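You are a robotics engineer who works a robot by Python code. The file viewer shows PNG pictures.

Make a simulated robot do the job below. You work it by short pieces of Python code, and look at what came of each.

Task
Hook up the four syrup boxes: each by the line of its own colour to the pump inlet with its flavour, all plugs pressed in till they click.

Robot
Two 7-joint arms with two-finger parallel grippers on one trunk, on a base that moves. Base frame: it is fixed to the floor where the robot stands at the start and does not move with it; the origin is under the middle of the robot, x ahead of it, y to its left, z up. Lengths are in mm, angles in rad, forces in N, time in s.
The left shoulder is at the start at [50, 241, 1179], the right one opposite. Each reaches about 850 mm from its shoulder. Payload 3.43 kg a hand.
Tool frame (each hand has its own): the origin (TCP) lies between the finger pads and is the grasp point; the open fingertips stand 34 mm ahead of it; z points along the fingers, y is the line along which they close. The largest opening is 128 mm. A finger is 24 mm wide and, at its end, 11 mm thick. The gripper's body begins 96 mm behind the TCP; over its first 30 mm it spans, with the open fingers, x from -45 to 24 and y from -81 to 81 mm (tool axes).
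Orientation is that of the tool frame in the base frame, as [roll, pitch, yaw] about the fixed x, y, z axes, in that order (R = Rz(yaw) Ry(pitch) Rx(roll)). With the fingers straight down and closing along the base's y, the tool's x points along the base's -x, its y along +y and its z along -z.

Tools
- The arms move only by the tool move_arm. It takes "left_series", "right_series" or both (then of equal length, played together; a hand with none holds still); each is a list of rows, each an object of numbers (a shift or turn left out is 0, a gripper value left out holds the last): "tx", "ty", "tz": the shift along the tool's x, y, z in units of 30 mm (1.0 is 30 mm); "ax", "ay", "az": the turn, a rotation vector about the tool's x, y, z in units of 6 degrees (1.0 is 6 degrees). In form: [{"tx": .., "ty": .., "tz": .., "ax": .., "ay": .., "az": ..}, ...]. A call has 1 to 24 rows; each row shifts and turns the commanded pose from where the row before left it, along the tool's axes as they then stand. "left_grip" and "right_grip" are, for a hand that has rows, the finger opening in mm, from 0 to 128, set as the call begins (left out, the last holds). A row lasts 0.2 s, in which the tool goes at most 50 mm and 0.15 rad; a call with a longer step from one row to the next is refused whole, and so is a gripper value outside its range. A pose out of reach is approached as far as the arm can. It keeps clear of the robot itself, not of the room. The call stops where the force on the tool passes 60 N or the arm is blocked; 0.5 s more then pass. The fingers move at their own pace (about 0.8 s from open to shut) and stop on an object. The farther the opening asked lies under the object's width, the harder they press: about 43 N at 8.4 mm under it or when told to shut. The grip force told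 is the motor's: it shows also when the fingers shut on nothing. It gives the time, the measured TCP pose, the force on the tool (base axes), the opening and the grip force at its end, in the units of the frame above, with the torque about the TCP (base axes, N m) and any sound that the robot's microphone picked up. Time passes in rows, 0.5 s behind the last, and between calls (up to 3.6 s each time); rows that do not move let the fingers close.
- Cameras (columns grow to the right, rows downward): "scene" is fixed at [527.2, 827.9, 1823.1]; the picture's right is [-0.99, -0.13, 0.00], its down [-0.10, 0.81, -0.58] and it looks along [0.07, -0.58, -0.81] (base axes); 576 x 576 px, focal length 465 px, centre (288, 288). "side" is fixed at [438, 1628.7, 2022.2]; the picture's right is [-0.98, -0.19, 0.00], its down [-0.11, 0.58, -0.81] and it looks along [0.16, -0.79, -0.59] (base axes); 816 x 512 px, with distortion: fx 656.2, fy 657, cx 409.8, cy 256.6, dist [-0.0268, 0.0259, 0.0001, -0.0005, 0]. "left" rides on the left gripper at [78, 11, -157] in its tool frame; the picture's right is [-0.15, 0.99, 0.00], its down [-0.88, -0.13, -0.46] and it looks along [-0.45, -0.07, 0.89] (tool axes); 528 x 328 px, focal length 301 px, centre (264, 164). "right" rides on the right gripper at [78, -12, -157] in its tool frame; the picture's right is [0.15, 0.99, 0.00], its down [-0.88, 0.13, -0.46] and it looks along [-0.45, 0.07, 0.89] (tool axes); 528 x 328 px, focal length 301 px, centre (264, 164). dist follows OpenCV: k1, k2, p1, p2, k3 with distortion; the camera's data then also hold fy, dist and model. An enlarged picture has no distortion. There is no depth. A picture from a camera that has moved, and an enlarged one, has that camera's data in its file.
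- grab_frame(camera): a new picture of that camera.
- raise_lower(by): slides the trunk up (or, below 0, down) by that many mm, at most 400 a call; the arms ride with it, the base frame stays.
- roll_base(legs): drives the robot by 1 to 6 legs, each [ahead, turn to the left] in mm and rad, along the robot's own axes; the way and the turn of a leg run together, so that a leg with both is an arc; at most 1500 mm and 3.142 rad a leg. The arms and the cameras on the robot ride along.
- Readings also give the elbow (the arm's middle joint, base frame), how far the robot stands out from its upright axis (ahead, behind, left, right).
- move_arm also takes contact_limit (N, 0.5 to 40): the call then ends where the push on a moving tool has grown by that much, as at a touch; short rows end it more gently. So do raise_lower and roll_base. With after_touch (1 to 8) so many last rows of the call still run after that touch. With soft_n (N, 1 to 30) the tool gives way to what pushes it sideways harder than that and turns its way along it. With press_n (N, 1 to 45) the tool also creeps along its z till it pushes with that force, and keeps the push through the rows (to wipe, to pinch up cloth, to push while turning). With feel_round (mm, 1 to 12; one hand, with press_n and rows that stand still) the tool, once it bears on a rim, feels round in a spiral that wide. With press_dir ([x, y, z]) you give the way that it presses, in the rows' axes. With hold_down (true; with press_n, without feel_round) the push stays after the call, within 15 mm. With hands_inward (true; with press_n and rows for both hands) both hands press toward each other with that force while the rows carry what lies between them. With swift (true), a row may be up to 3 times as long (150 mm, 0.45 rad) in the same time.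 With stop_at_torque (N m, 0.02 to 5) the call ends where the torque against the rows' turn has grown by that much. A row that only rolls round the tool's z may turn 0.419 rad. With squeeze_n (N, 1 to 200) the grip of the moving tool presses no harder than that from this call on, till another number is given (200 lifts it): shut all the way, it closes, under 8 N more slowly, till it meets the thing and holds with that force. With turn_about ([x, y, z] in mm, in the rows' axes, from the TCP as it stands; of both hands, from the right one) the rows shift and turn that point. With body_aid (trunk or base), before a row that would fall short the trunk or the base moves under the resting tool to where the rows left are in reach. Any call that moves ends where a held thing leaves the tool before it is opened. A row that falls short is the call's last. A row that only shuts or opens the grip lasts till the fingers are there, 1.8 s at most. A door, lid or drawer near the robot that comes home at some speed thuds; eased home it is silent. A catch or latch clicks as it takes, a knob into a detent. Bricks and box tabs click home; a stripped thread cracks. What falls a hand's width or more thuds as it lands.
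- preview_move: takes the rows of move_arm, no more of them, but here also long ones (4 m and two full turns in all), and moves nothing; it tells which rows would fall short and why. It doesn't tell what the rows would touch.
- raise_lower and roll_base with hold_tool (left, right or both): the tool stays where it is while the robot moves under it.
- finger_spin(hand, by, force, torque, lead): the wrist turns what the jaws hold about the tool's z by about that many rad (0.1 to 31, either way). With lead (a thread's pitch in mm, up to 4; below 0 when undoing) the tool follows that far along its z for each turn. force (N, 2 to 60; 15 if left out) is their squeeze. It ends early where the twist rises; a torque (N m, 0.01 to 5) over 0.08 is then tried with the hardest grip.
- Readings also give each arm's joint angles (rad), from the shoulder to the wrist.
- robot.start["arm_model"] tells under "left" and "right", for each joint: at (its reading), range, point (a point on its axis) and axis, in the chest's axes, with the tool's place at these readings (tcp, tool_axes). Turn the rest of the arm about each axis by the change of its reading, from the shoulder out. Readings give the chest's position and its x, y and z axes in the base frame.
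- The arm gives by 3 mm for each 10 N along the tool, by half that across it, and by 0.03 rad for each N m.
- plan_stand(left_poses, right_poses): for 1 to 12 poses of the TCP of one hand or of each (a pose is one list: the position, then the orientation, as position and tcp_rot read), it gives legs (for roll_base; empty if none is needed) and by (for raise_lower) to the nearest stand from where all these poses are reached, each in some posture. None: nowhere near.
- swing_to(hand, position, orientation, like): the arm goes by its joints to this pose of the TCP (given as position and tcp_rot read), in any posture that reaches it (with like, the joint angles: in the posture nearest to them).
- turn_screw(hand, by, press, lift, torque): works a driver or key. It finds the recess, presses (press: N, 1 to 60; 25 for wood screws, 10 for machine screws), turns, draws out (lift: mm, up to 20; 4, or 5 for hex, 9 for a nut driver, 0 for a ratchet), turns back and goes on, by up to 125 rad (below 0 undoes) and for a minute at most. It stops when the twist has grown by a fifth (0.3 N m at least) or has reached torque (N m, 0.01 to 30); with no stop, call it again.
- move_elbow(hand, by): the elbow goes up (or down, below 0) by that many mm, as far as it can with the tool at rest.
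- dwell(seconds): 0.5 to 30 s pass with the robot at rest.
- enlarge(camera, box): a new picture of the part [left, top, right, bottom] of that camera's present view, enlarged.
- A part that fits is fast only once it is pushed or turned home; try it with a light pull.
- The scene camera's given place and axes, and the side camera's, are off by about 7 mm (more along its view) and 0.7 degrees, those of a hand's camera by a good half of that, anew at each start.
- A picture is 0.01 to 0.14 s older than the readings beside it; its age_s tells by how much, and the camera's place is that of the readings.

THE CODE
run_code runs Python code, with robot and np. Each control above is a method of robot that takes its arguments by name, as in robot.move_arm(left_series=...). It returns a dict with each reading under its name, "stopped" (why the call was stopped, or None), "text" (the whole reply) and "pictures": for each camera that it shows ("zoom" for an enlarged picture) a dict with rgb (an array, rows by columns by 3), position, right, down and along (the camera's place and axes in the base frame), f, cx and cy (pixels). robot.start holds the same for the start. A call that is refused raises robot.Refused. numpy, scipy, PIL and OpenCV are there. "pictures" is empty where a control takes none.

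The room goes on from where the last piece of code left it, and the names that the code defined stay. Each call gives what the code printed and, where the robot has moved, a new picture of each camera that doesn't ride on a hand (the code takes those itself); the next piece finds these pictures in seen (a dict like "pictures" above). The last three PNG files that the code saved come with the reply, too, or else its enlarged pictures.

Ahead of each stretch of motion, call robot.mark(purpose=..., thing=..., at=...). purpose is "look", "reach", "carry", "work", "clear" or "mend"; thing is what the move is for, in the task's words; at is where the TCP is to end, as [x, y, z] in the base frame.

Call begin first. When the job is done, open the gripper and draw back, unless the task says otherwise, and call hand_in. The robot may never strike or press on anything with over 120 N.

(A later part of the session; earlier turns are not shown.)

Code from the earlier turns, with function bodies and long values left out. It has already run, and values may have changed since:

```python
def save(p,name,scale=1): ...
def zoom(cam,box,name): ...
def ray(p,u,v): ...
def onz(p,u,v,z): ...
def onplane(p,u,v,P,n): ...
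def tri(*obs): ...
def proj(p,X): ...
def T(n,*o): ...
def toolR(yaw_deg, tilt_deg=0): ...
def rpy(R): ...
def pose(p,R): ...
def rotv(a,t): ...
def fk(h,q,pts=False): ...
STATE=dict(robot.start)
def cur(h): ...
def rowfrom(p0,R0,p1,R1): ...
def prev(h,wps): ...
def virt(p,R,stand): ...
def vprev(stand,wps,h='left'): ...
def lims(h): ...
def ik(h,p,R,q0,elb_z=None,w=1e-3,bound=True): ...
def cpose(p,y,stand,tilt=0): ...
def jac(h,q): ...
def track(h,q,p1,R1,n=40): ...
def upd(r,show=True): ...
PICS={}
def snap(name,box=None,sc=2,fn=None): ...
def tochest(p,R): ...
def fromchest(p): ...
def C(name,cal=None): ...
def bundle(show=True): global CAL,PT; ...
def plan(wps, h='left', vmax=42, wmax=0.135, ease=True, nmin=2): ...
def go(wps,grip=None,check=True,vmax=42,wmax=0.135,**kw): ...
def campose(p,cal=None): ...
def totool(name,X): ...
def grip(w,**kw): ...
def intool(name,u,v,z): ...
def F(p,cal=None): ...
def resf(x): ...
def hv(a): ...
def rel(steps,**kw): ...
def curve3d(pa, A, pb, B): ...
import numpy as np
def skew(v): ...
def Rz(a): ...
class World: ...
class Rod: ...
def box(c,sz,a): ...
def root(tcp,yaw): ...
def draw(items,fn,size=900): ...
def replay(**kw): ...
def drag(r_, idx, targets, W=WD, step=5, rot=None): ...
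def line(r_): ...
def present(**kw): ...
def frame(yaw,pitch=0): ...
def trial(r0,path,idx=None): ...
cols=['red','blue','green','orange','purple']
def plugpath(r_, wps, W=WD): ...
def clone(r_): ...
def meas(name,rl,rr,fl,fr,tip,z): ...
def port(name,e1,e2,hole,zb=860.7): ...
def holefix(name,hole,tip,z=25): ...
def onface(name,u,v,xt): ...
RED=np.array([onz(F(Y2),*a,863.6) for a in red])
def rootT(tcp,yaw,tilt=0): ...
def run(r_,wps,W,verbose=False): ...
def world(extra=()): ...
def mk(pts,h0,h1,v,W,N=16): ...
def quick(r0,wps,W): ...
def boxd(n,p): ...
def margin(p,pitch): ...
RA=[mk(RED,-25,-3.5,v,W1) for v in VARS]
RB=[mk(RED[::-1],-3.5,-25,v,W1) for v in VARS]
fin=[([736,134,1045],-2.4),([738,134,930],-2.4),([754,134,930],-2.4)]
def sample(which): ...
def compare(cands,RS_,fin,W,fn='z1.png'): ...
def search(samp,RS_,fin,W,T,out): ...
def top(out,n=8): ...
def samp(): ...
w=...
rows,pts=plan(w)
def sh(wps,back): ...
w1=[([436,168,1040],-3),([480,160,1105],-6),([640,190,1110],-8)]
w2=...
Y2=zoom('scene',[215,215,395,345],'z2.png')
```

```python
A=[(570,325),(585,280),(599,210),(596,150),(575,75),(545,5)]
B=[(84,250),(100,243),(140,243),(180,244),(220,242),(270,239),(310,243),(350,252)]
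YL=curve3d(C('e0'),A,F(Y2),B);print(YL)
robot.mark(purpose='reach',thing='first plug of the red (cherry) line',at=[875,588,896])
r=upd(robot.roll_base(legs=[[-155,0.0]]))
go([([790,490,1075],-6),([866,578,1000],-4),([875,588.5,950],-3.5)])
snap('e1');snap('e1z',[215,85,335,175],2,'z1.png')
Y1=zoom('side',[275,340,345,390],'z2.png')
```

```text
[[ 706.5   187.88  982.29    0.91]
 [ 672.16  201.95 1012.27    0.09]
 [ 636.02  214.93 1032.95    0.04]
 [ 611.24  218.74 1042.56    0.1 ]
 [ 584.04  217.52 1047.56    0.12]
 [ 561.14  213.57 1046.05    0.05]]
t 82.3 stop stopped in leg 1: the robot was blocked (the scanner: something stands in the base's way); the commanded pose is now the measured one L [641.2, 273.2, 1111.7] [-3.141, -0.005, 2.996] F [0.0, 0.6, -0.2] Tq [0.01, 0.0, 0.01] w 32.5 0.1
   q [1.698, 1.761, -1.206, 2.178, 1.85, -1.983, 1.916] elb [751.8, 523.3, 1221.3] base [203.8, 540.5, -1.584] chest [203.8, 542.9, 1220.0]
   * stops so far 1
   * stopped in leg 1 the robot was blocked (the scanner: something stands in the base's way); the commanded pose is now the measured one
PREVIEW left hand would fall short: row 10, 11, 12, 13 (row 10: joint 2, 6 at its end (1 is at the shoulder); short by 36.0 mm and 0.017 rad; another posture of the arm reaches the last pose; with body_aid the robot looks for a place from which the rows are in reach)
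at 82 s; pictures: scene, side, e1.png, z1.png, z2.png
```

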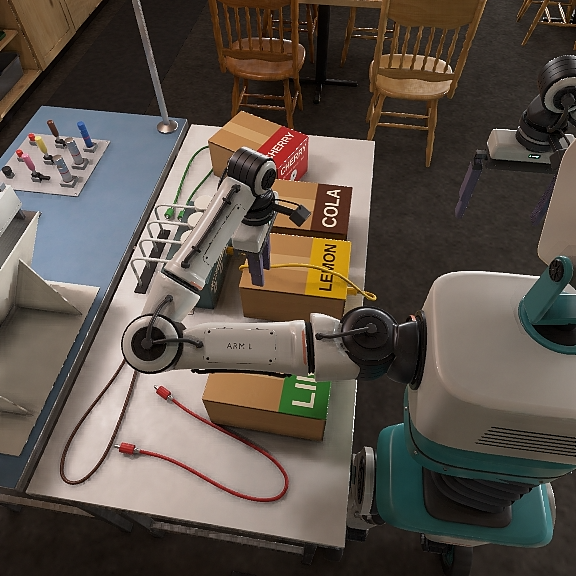

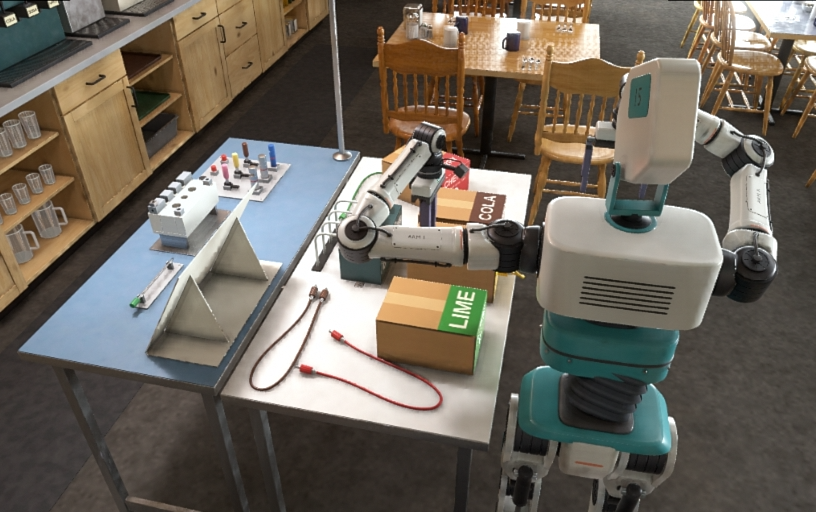

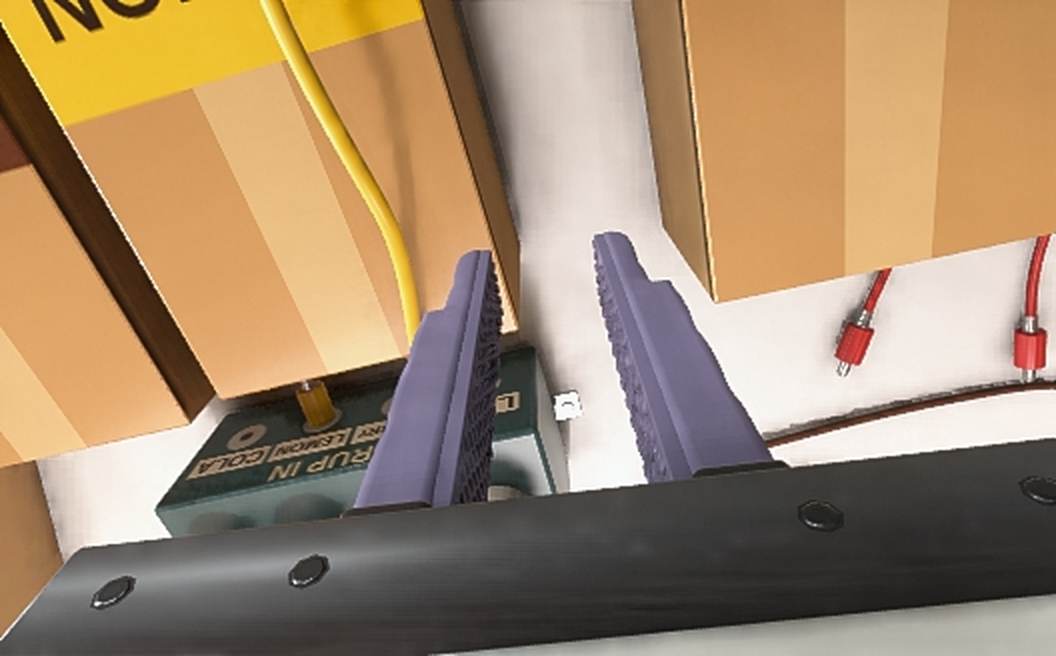

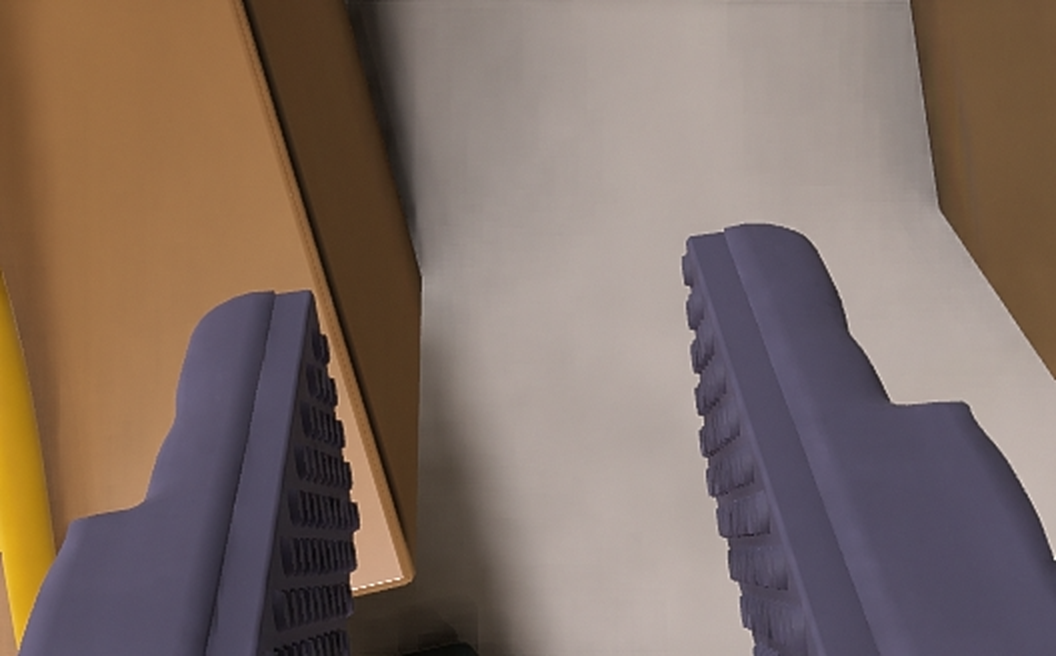

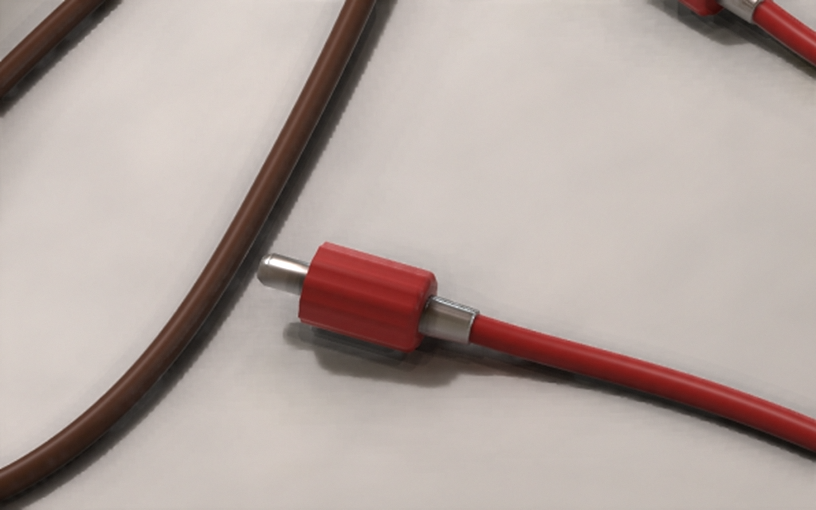

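```python
print(STATE['text'][-600:])
tail=[([875,588,950],-3.5),([875,588,895],-3.5)]
tests={'low':[([760,330,1060],-6),([830,420,980],-5),([865,540,955],-4)],
'low2':[([770,300,1070],-6),([860,380,1000],-5),([900,520,955],-4)],
'tilt':[([790,450,1075],-6,15),([866,578,1000],-4,12)],
'high':[([740,330,1160],-6),([850,450,1150],-6),([880,560,1060],-4)]}
for n,w in tests.items():
    print(n,prev('left',sh(w+tail,0))['text'][:260])
q=np.array(STATE['left_joint angles'])
for ez in (0,50,100,150):
    pc,Rc=tochest([875,588,896],toolR(-3.5));print(ez,ik('left',pc,Rc,np.array([1.2,2.4,-1.8,1.6,1.8,-1.1,0.6]),ez))
```

```text
2]
right_wrist_torque: [-0.01, -0.03, 0.01]
right_gripper_width: 128.1
right_gripper_force: 0.0
right_joint angles: [1.908, 0.143, -1.192, 1.524, -1.225, 1.99, -1.621]
right_elbow: [-70.6, 208.5, 1329.8]
trunk travel left (down, up): [-392.0, 9.0]
robot x, y, heading: [203.8, 540.5, -1.584]
stands out: [418.0, 280.0, 610.0, 331.0]
chest position: [203.8, 542.9, 1220.0]
chest axes: [[-0.0178, -0.9998, 0.0], [0.9998, -0.0178, 0.0], [0.0, 0.0, 1.0]]
stops so far: 1
stopped in leg 1: the robot was blocked (the scanner: something stands in the base's way); the commanded pose is now the measured one
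low every row is in reach
low2 every row is in reach
tilt left hand would fall short: row 2, 3, 4 (row 2: joint 2, 6 at its end (1 is at the shoulder); short by 128.0 mm and 0.052 rad; another posture of the arm reaches the last pose; with body_aid the robot looks for a place from which the rows are in reach)
high left hand would fall short: row 4, 5 (row 4: joint 2, 6 at its end (1 is at the shoulder); short by 45.0 mm and 0.0 rad; another posture of the arm reaches the last pose; with body_aid the robot looks for a place from which the rows are in reach)
0 (array([ 1.49,  2.57, -1.88,  1.61,  1.63, -1.22,  0.55]), np.float64(0.16266677699928841), array([-199.2 ,  426.11,   13.93]))
50 (array([ 1.33,  2.52, -1.92,  1.61,  1.77, -1.08,  0.54]), np.float64(1.073191112015394e-09), array([-186.26,  436.56,   50.  ]))
100 (array([ 1.07,  2.44, -1.98,  1.61,  2.03, -0.86,  0.45]), np.float64(5.341760903886326e-09), array([-151.37,  455.52,  100.  ]))
150 (array([ 0.62,  2.29, -2.02,  1.61,  2.67, -0.6 ,  0.06]), np.float64(5.779028284762363e-08), array([-66.7 , 486.89, 150.  ]))
at 82 s; pictures: scene, side
```

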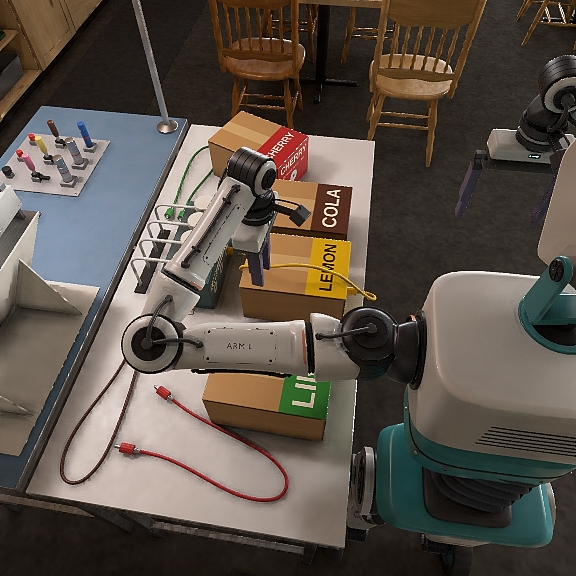

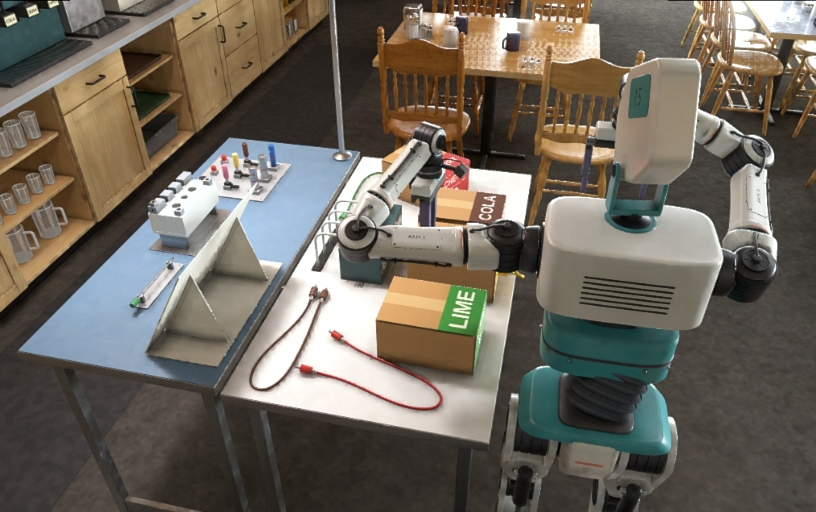

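```python
YLINE=np.array([[729,74,905],[702,105,910],[702,150,935],[704,186,980],[672,202,1012],[636,215,1033],[600,219,1045],[561,213,1046],[510,212,1030],[460,218,995],[410,215,945],[375,195,912],[415,170,905]],float)
W1=world([YLINE])
appr=[([770,330,1065],-6),([835,420,985],-5),([868,540,955],-4)]+tail
cands={'c1':('B',[([880,560,990],-6),([830,450,1090],-14),([650,300,1125],-26),([640,70,1122],-30)]),
'c2':('B',[([885,570,1000],-6),([860,480,1100],-10),([720,370,1130],-22),([620,240,1120],-28),([640,60,1122],-28)]),
'c3':('B',[([880,560,990],-6),([820,440,1100],-14),([620,270,1125],-26),([600,60,1122],-25)]),
'c4':('B',[([880,560,990],-6),([830,450,1090],-14),([650,280,1125],-30),([670,0,1122],-30)])}
for n,(wh,w_) in cands.items(): print(n,prev('left',sh(appr+w_+fin,0))['text'][:200])
compare(cands,{'A':RA,'B':RB},fin,W1)
```

```text
c1 every row is in reach
c2 left hand would fall short: row 7, 8, 9, 10, 11 (row 7: joint 2, 5 at its end (1 is at the shoulder); short by 73.0 mm and 0.035 rad; another posture of the arm reaches the last pose; with body_aid th
c3 every row is in reach
c4 every row is in reach
c1 red:  | [803, 240, 880] y15 p-45 m-30 | [866, 410, 870] y-3 p1 m117 | [839, 589, 873] y18 p-23 m100
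c2 blue:  | [820, 238, 881] y10 p-48 m-30 | [840, 243, 872] y-5 p-19 m-15 | [929, 522, 872] y4 p-16 m71
c3 green:  | [810, 264, 877] y8 p-36 m-30 | [842, 397, 870] y-2 p2 m92 | [925, 366, 872] y-26 p-16 m75
c4 orange:  | [757, 243, 877] y-5 p-34 m-7 | [832, 255, 873] y0 p-22 m-4 | [917, 383, 872] y-21 p-19 m82
at 82 s; pictures: scene, side, z1.png
```

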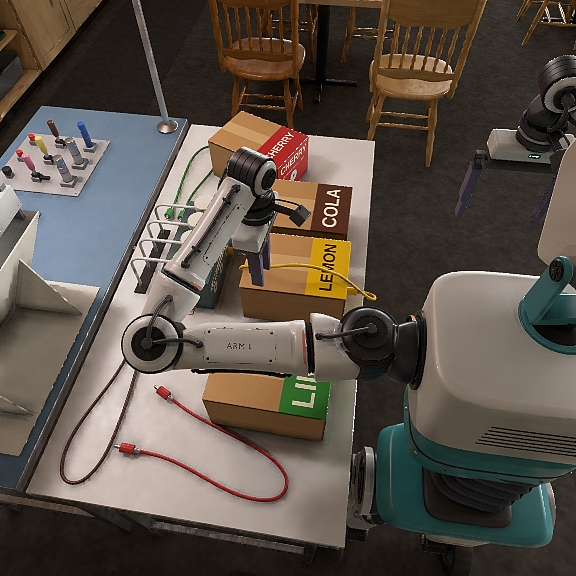

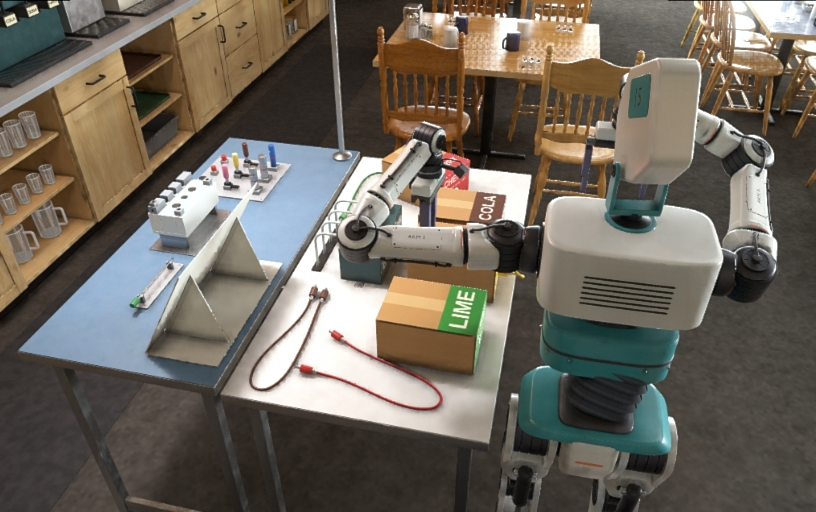

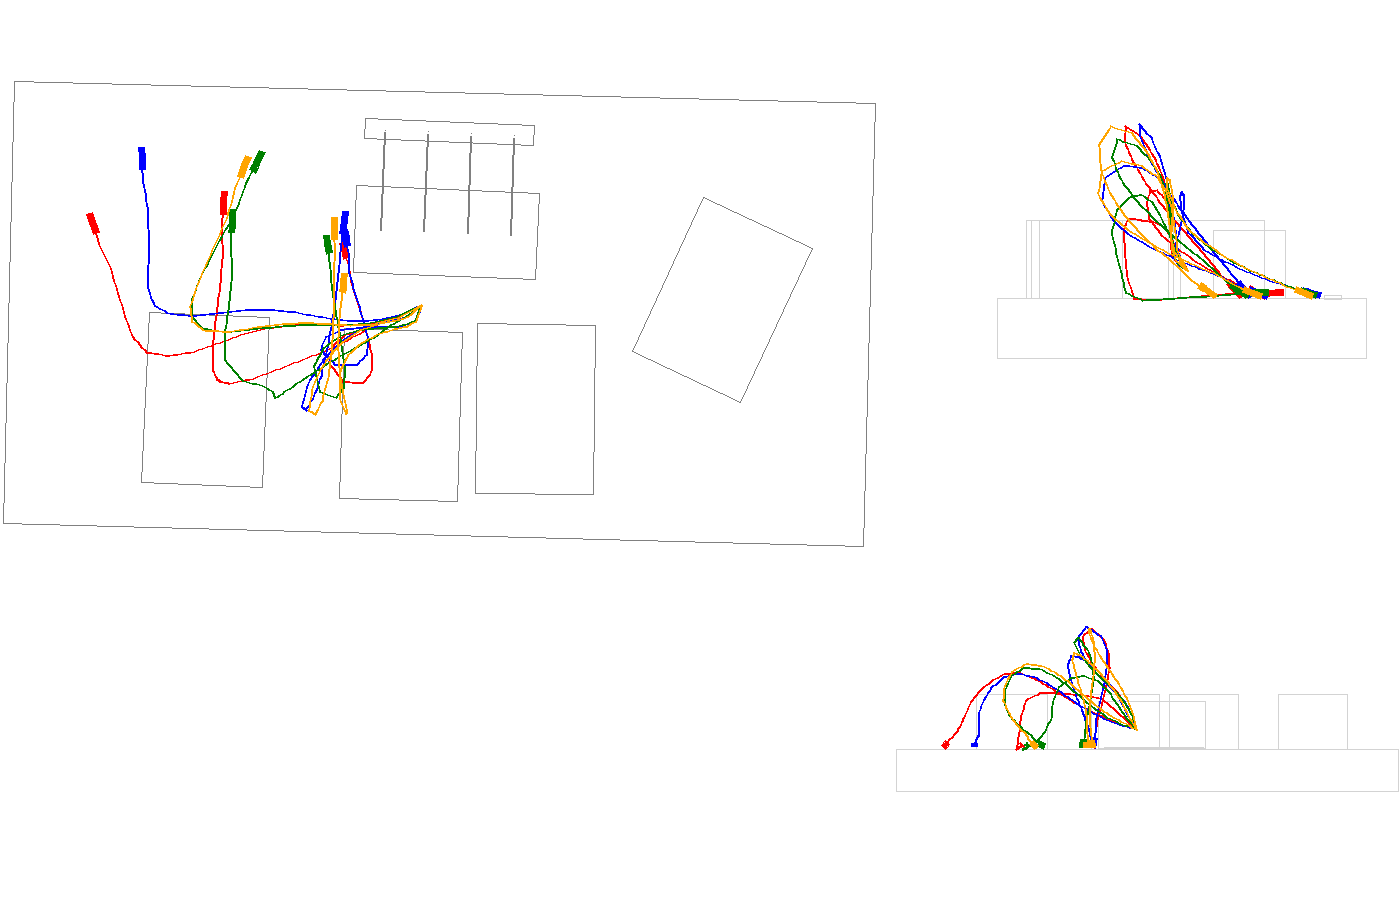

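```python
go([([770,330,1065],-6),([835,420,985],-5),([868,540,955],-4),([875,588,940],-3.5)])
snap('e2z',[215,90,335,180],2,'z1.png')
Y1=zoom('side',[275,335,345,385],'z2.png');Y2=zoom('scene',[105,425,155,475],'z3.png')
```

```text
t 85.4 stop None L [873.6, 588.0, 939.0] [3.138, 0.003, 3.081] F [-0.7, 0.6, -0.1] Tq [0.0, 0.04, -0.01] w 32.5 0.1
   q [1.244, 2.562, -1.815, 1.648, 1.829, -1.138, 0.524] elb [633.5, 722.7, 1293.1] base [203.8, 540.5, -1.584] chest [203.8, 542.9, 1219.7]
   * left joints allow a turn about the tool's z of [3.491, -2.967]
   * stops so far 1
at 85 s; pictures: scene, side, z1.png, z2.png, z3.png
```

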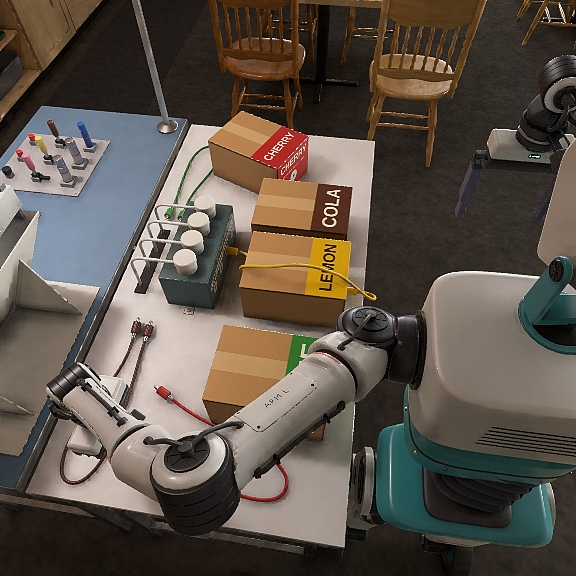

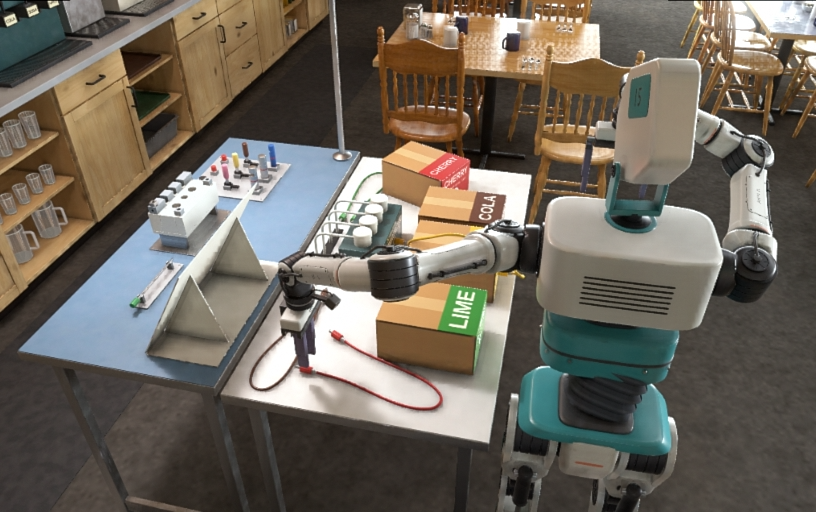

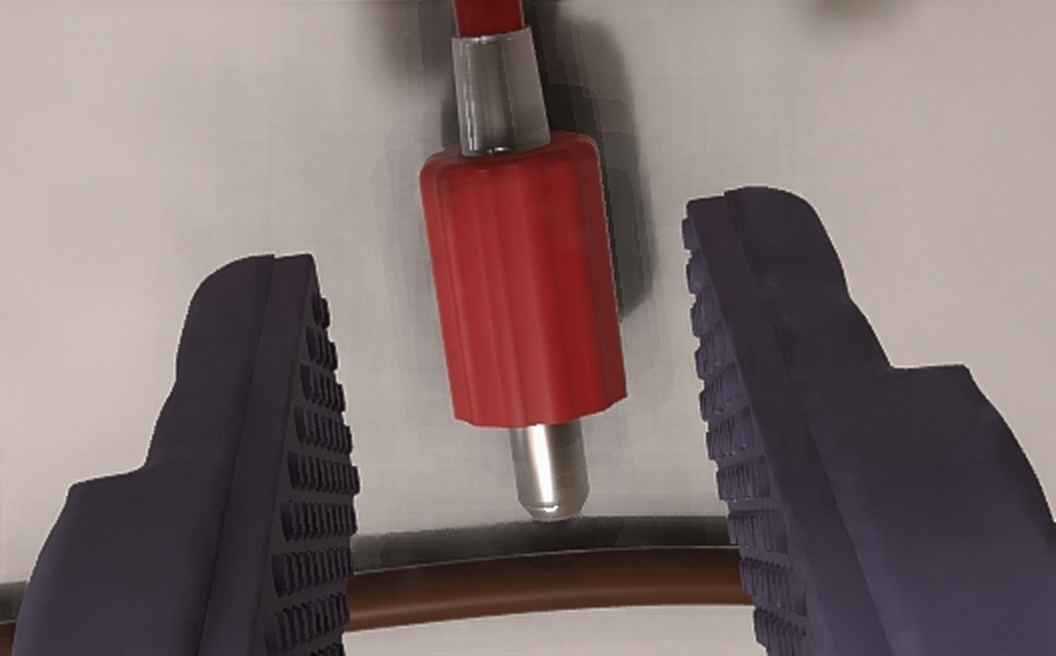

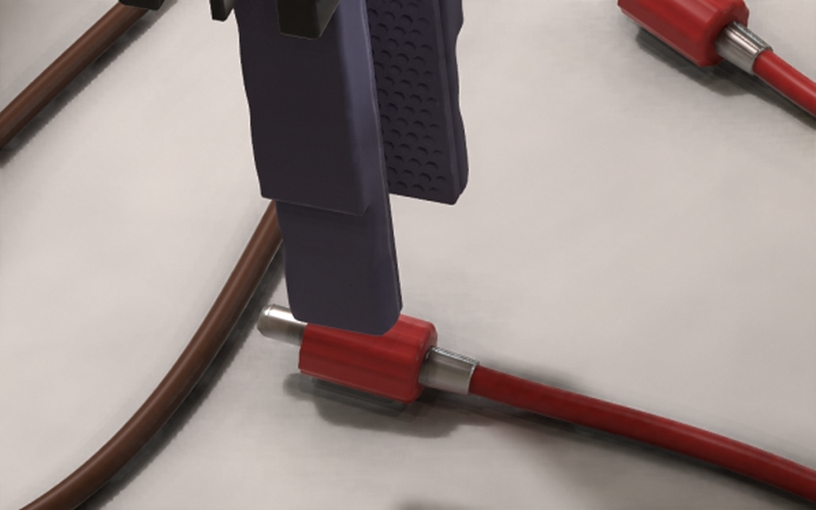

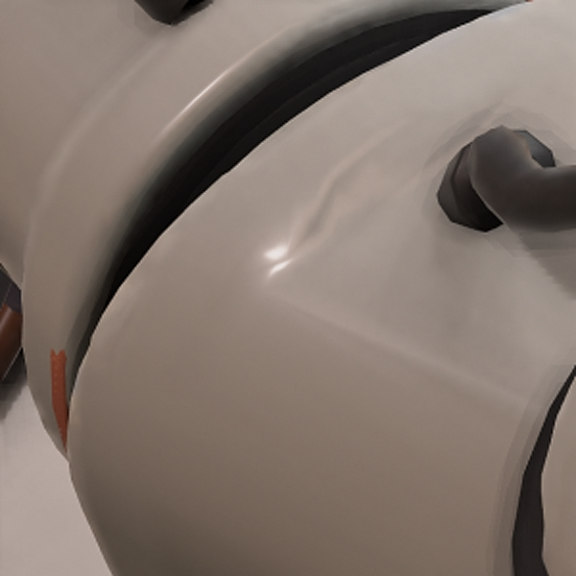

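```python
def axis(o_tip,o_end):
    a,e1=tri(*o_tip);b,e2=tri(*o_end);d=a-b;L=np.linalg.norm(d);d/=L
    yaw=np.degrees(np.arctan2(d[1],d[0]));pit=np.degrees(np.arcsin(d[2]));print('tip',a,e1,'end',b,e2,'L %.1f yaw %.1f pitch %.1f'%(L,yaw,pit));return a,d,yaw,pit
a,d,yaw,pit=axis([(C('e2z'),553,509),(F(Y1),261,320)],[(C('e2z'),490,30),(F(Y1),473,377)])
for z in (64,67,70): print(z,meas('e2z',(420,178),(599,152),(455,415),(627,394),(553,509),z))
print(campose(PICS['e2z'])[3])
```

```text
tip [907.19 587.08 871.36] [0.7, 0.7] end [854.3  590.44 865.8 ] [0.3, 0.3] L 53.3 yaw -3.6 pitch 6.0
64 wr 18.60 wf 18.78 len 39.83 tip [-31.72   1.02  64.  ] front [-18.99   1.27  64.  ] ang -0.3
67 wr 18.85 wf 19.03 len 40.38 tip [-33.21   0.98  67.  ] front [-20.3    1.23  67.  ] ang -0.3
70 wr 19.10 wf 19.29 len 40.92 tip [-34.69   0.94  70.  ] front [-21.61   1.19  70.  ] ang -0.3
[874.18 587.83 938.97]
at 85 s; pictures: none, as the robot has not moved
```

```python
tp,R=cur('left');t=tp+R@np.array([0.1,1.2,0]);t[2]=896.0
r=go([(t,-3.7,5.5)],vmax=24,grip=29)
if r is not None:
    grip(0);snap('e3z',[215,115,335,205],2,'z1.png')
```

```text
t 86.6 stop None L [874.9, 590.9, 896.2] [-3.14, 0.089, 3.077] F [0.2, 0.4, -0.6] Tq [0.02, 0.03, -0.01] w 29.5 0.1
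   q [1.192, 2.539, -1.965, 1.705, 1.798, -0.867, 0.569] elb [641.8, 715.8, 1303.0] base [203.8, 540.5, -1.584] chest [202.8, 542.2, 1219.1]
   * left joints allow a turn about the tool's z of [3.491, -2.967]
   * stops so far 1
t 87.4 stop None L [875.0, 590.5, 896.2] [-3.141, 0.089, 3.077] F [0.6, -0.4, -0.4] Tq [0.0, 0.0, 0.01] w 17.3 43.1
   q [1.192, 2.539, -1.965, 1.705, 1.798, -0.867, 0.569] elb [641.8, 715.8, 1303.0] base [203.8, 540.5, -1.584] chest [202.8, 542.1, 1219.1]
   * left_mean force [0.19, 0.11, 0.27]
   * right_mean force [-0.16, 0.06, -0.21]
   * left joints allow a turn about the tool's z of [3.491, -2.967]
   * stops so far 1
at 87 s; pictures: scene, side, z1.png
```

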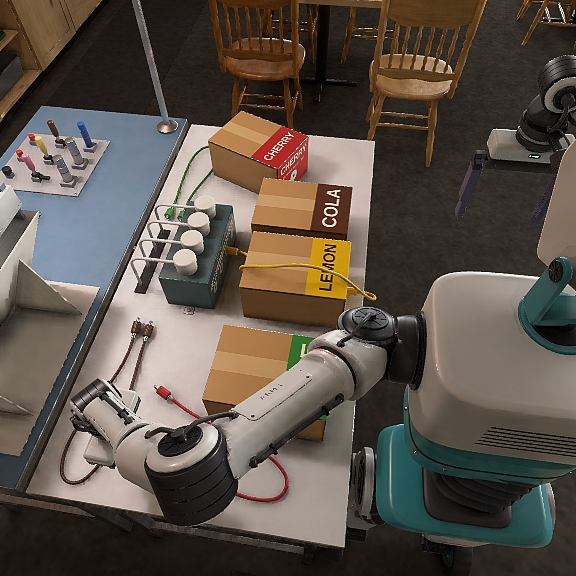

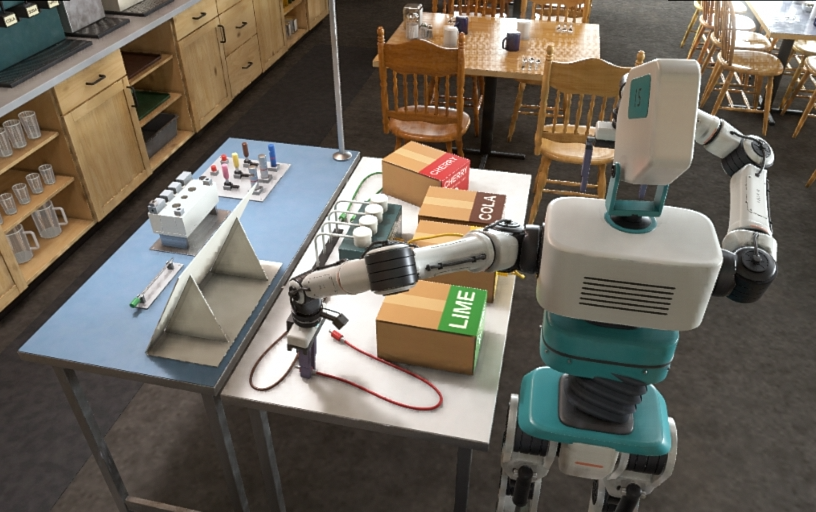

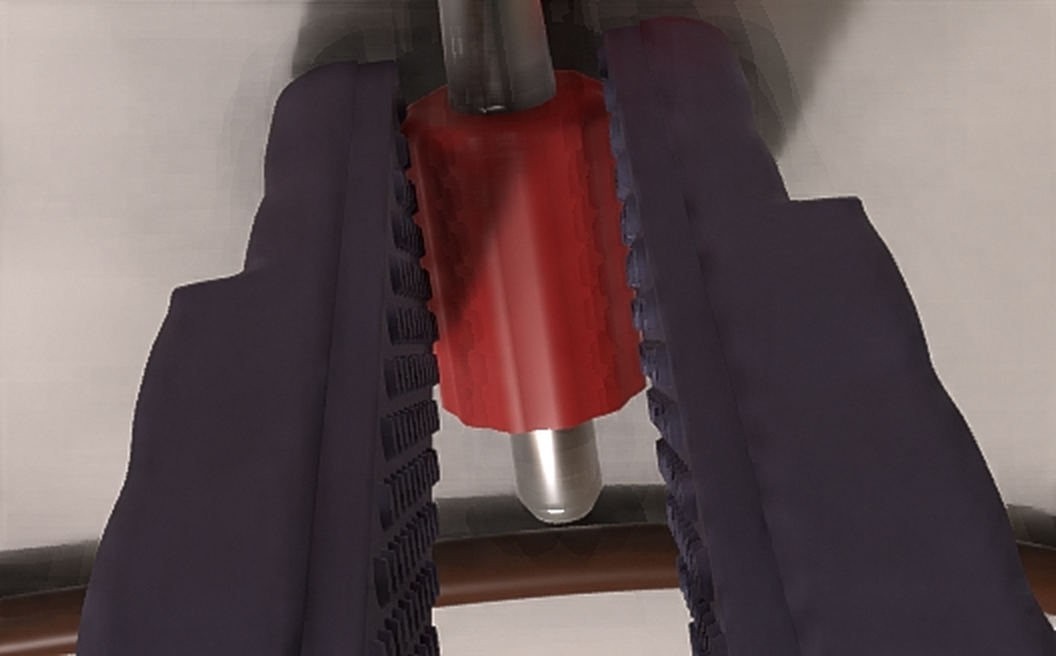

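```python
robot.mark(purpose='carry',thing='first plug of the red line to the CHERRY inlet',at=[738,134,930])
go([([878,560,990],-6,2),([825,445,1095],-14),([640,285,1125],-26),([628,110,1122],-28)],vmax=34)
Y1=zoom('side',[270,220,500,420],'z1.png');Y2=zoom('scene',[100,220,360,520],'z2.png');snap('e4')
```

```text
PREVIEW left hand would fall short: row 6, 7, 8, 9, 10, 11, 12, 13, 14, 15 (row 6: joint 2, 5 at its end (1 is at the shoulder); short by 33.0 mm and 0.017 rad; another posture of the arm reaches the last pose; with body_aid the robot looks for a place from which the rows are in reach)
at 87 s; pictures: scene, side, z1.png, z2.png, e4.png
```

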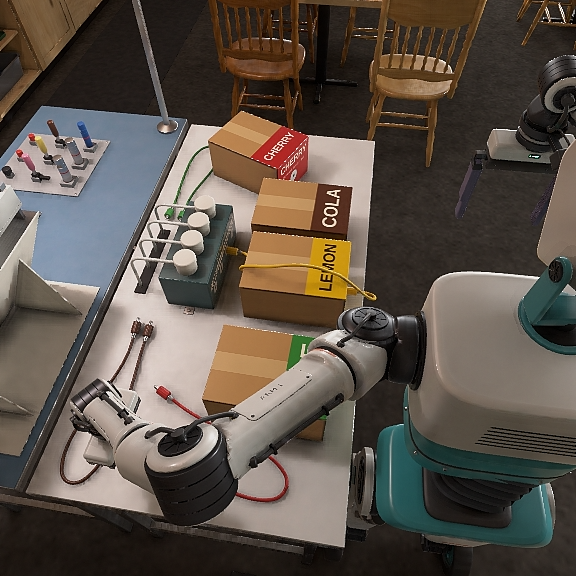

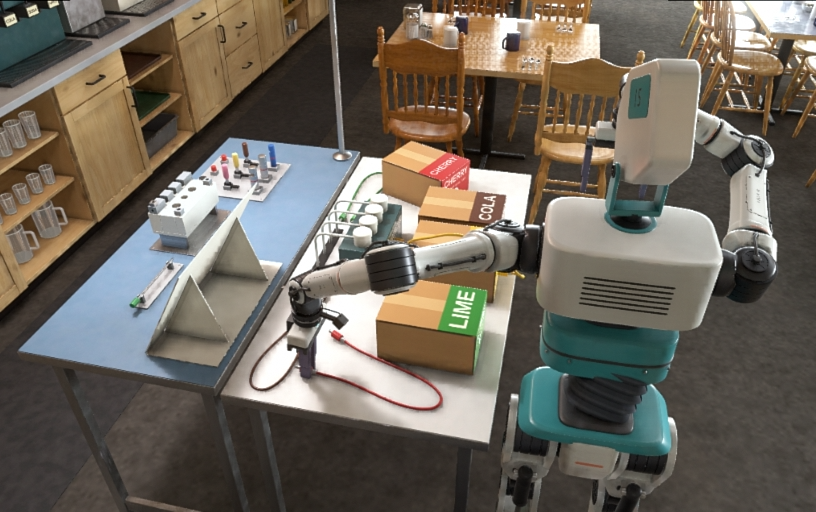

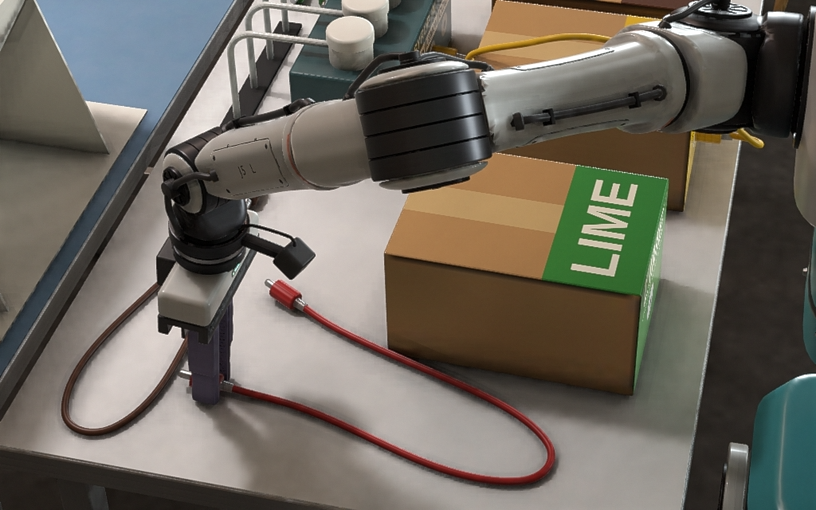

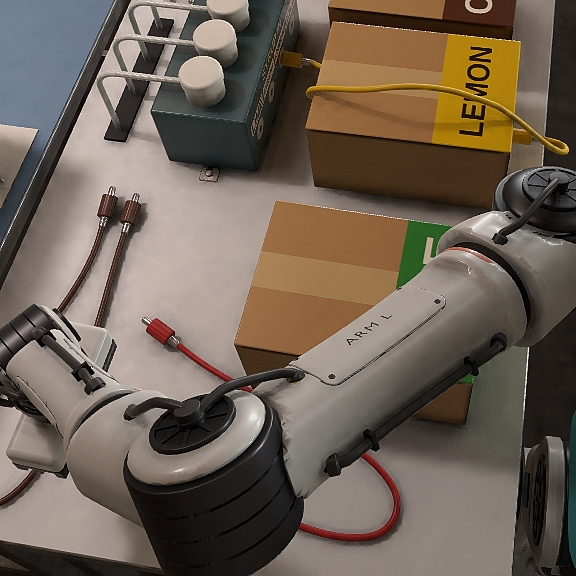

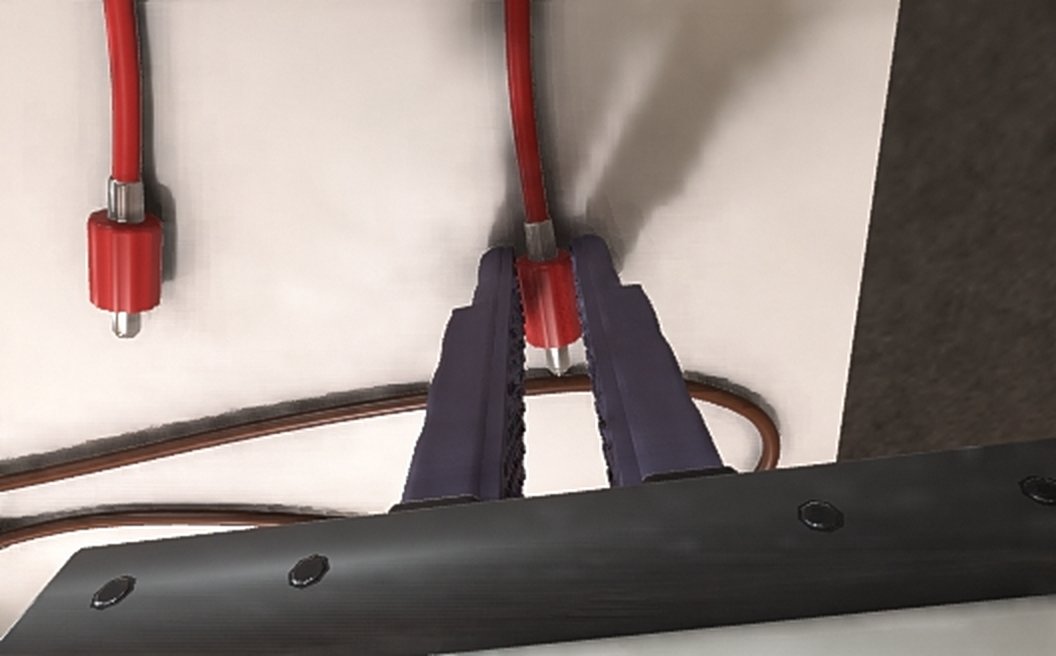

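```python
var={'v1':[([880,555,965],-6,0),([850,460,1050],-14),([790,370,1110],-20),([650,270,1125],-26),([628,110,1122],-28)],
'v2':[([885,560,980],-6,-5),([850,460,1080],-14,-8),([770,370,1120],-20,-4),([640,270,1125],-26),([628,110,1122],-28)],
'v3':[([880,550,950],-6,0),([850,440,1020],-14),([790,350,1100],-20),([650,260,1125],-26),([628,110,1122],-28)],
'v4':[([890,555,965],-6,-4),([870,460,1060],-14,-6),([790,360,1115],-20),([650,260,1125],-26),([628,110,1122],-28)]}
for n,w in var.items():
    rows,pts=plan(w,vmax=36);print(n,len(rows),robot.preview_move(left_series=rows)['text'][:200])
```

```text
v1 20 every row is in reach
v2 21 every row is in reach
v3 20 every row is in reach
v4 21 every row is in reach
at 87 s; pictures: scene, side
```

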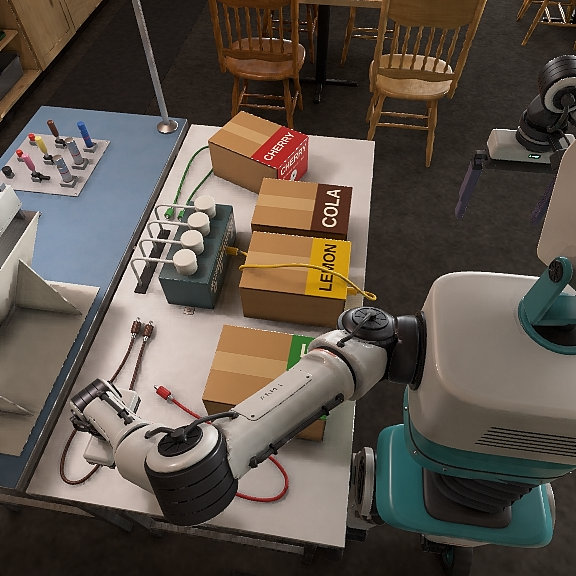

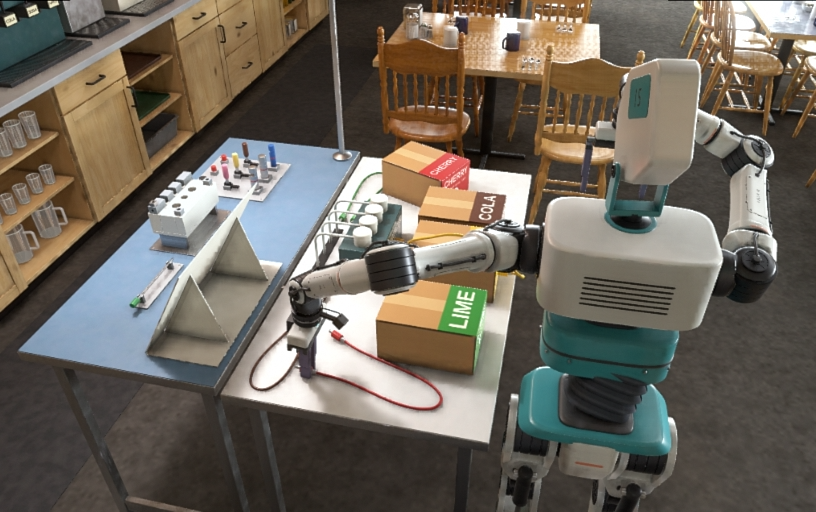

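```python
go(var['v2'],vmax=33)
Y1=zoom('side',[270,220,500,420],'z1.png');Y2=zoom('scene',[100,220,360,520],'z2.png');snap('e4')
```

```text
t 92.5 stop None L [625.8, 110.2, 1122.8] [-3.137, 0.011, 2.651] F [0.6, 0.5, 0.4] Tq [0.02, -0.05, -0.04] w 17.3 43.2
   q [-0.328, 2.22, 0.276, 1.667, 2.164, -1.405, 1.344] elb [683.5, 403.6, 1396.5] base [203.8, 540.5, -1.584] chest [203.1, 543.0, 1221.4]
   * left joints allow a turn about the tool's z of [4.363, -1.92]
   * stops so far 1
at 94 s; pictures: scene, side, z1.png, z2.png, e4.png
```

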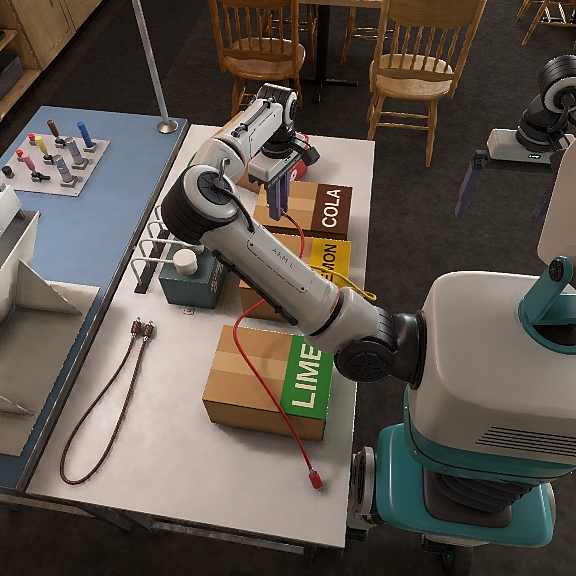

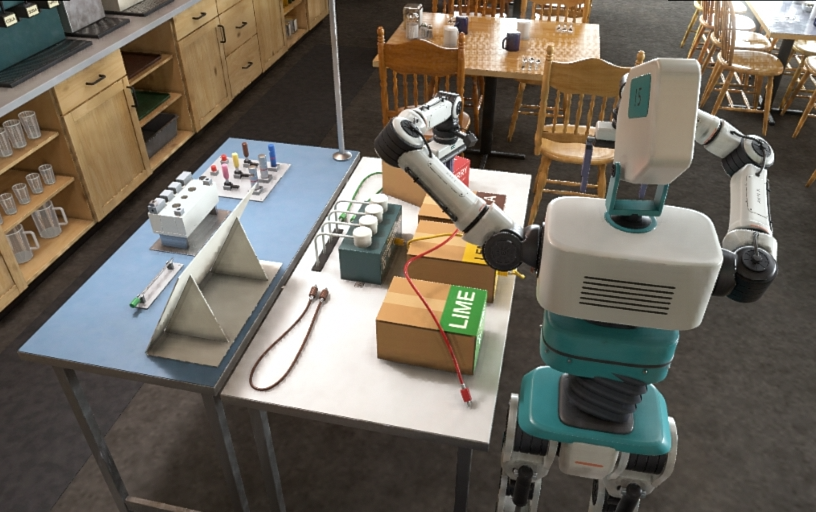

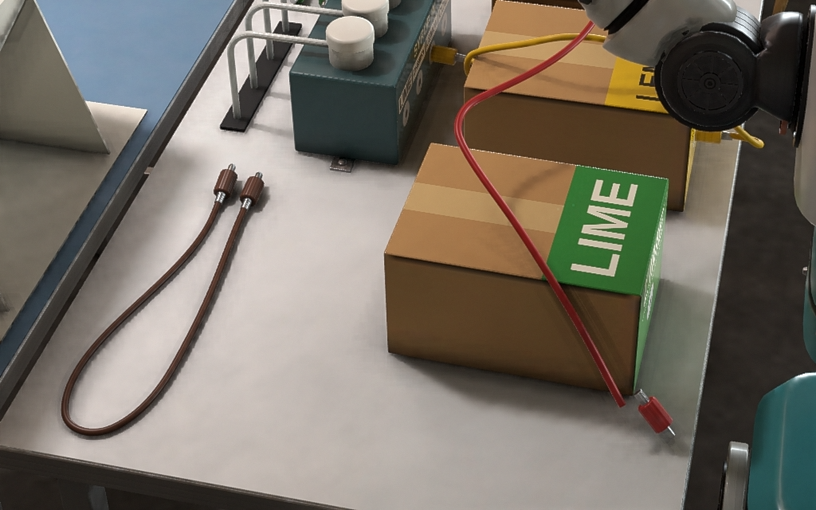

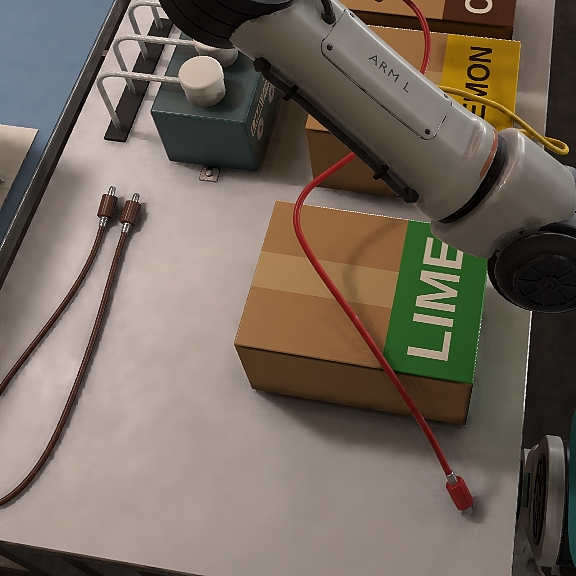

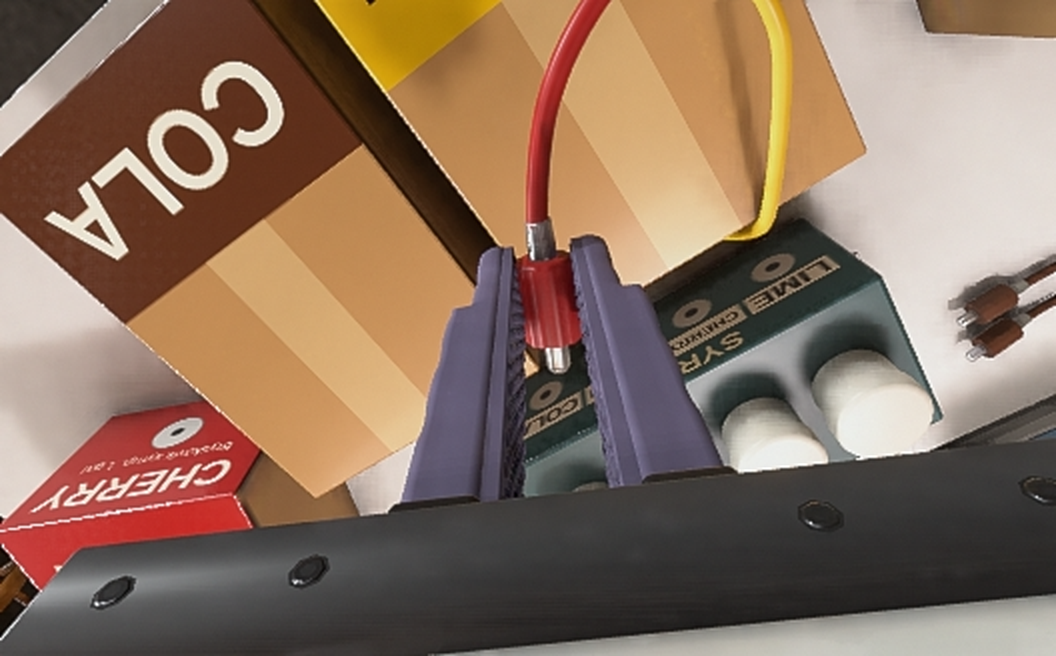

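```python
Y1=zoom('side',[270,220,500,420],'z1.png');Y2=zoom('scene',[100,220,360,520],'z2.png')
A=[(350,158),(320,178),(300,205),(300,235),(320,272),(350,312),(385,365),(415,412),(448,472)]
B=[(592,22),(570,45),(530,75),(490,92),(465,108),(458,130),(470,162),(500,203),(535,255),(565,305),(600,365),(622,405)]
RL=curve3d(F(Y2),A,F(Y1),B);print(RL.round(1))
print(tri((F(Y2),472,513),(F(Y1),673,435)),tri((F(Y2),459,493),(F(Y1),655,413)))
VARS=[dict(EI=8500.,w=0.0006,wp=0.2,mu=0.6,My=None),dict(EI=8500.,w=0.0007,wp=0.22,mu=0.8,My=130.),dict(EI=8500.,w=0.0006,wp=0.2,mu=0.5,My=70.),dict(EI=8500.,w=0.0006,wp=0.2,mu=0.6,My=35.),dict(EI=5000.,w=0.0006,wp=0.15,mu=0.6,My=50.)]
items=[(np.vstack([[605,122,1098],RL[:,:3]]),'black')];NOW=[]
for v,c in zip(VARS,cols):
    r_=mk(RED[::-1],-3.5,-25,v,W1)
    for w_ in var['v2']: r_.move(W1,*rootT(*w_),step=5,iters=8)
    r_.settle(W1,20);NOW.append(r_);items.append((line(r_),c));print(c,r_.P()[-3].round())
draw(items,'z3.png')
```

```text
[[ 684.7   92.7  704.9    0.1]
 [ 657.2  361.  1067.9    0.1]
 [ 681.2  366.4 1019.7    0. ]
 [ 653.1  461.7 1131.     0.1]
 [ 644.2  450.  1038.5    0. ]
 [ 583.4  586.4 1261.2    0. ]
 [ 572.1  518.8  993.9    0. ]
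 [ 529.3  689.5 1383.7    0.1]
 [ 502.4  599.6  951.     0.1]]
(array([459.5 , 625.28, 922.66]), [16.3, 16.3]) (array([475.33, 611.12, 931.93]), [14.5, 14.5])
red [738. 695. 872.]
blue [830. 396. 871.]
green [840. 511. 872.]
orange [840. 520. 872.]
purple [857. 385. 871.]
at 98 s; pictures: z1.png, z2.png, z3.png
```

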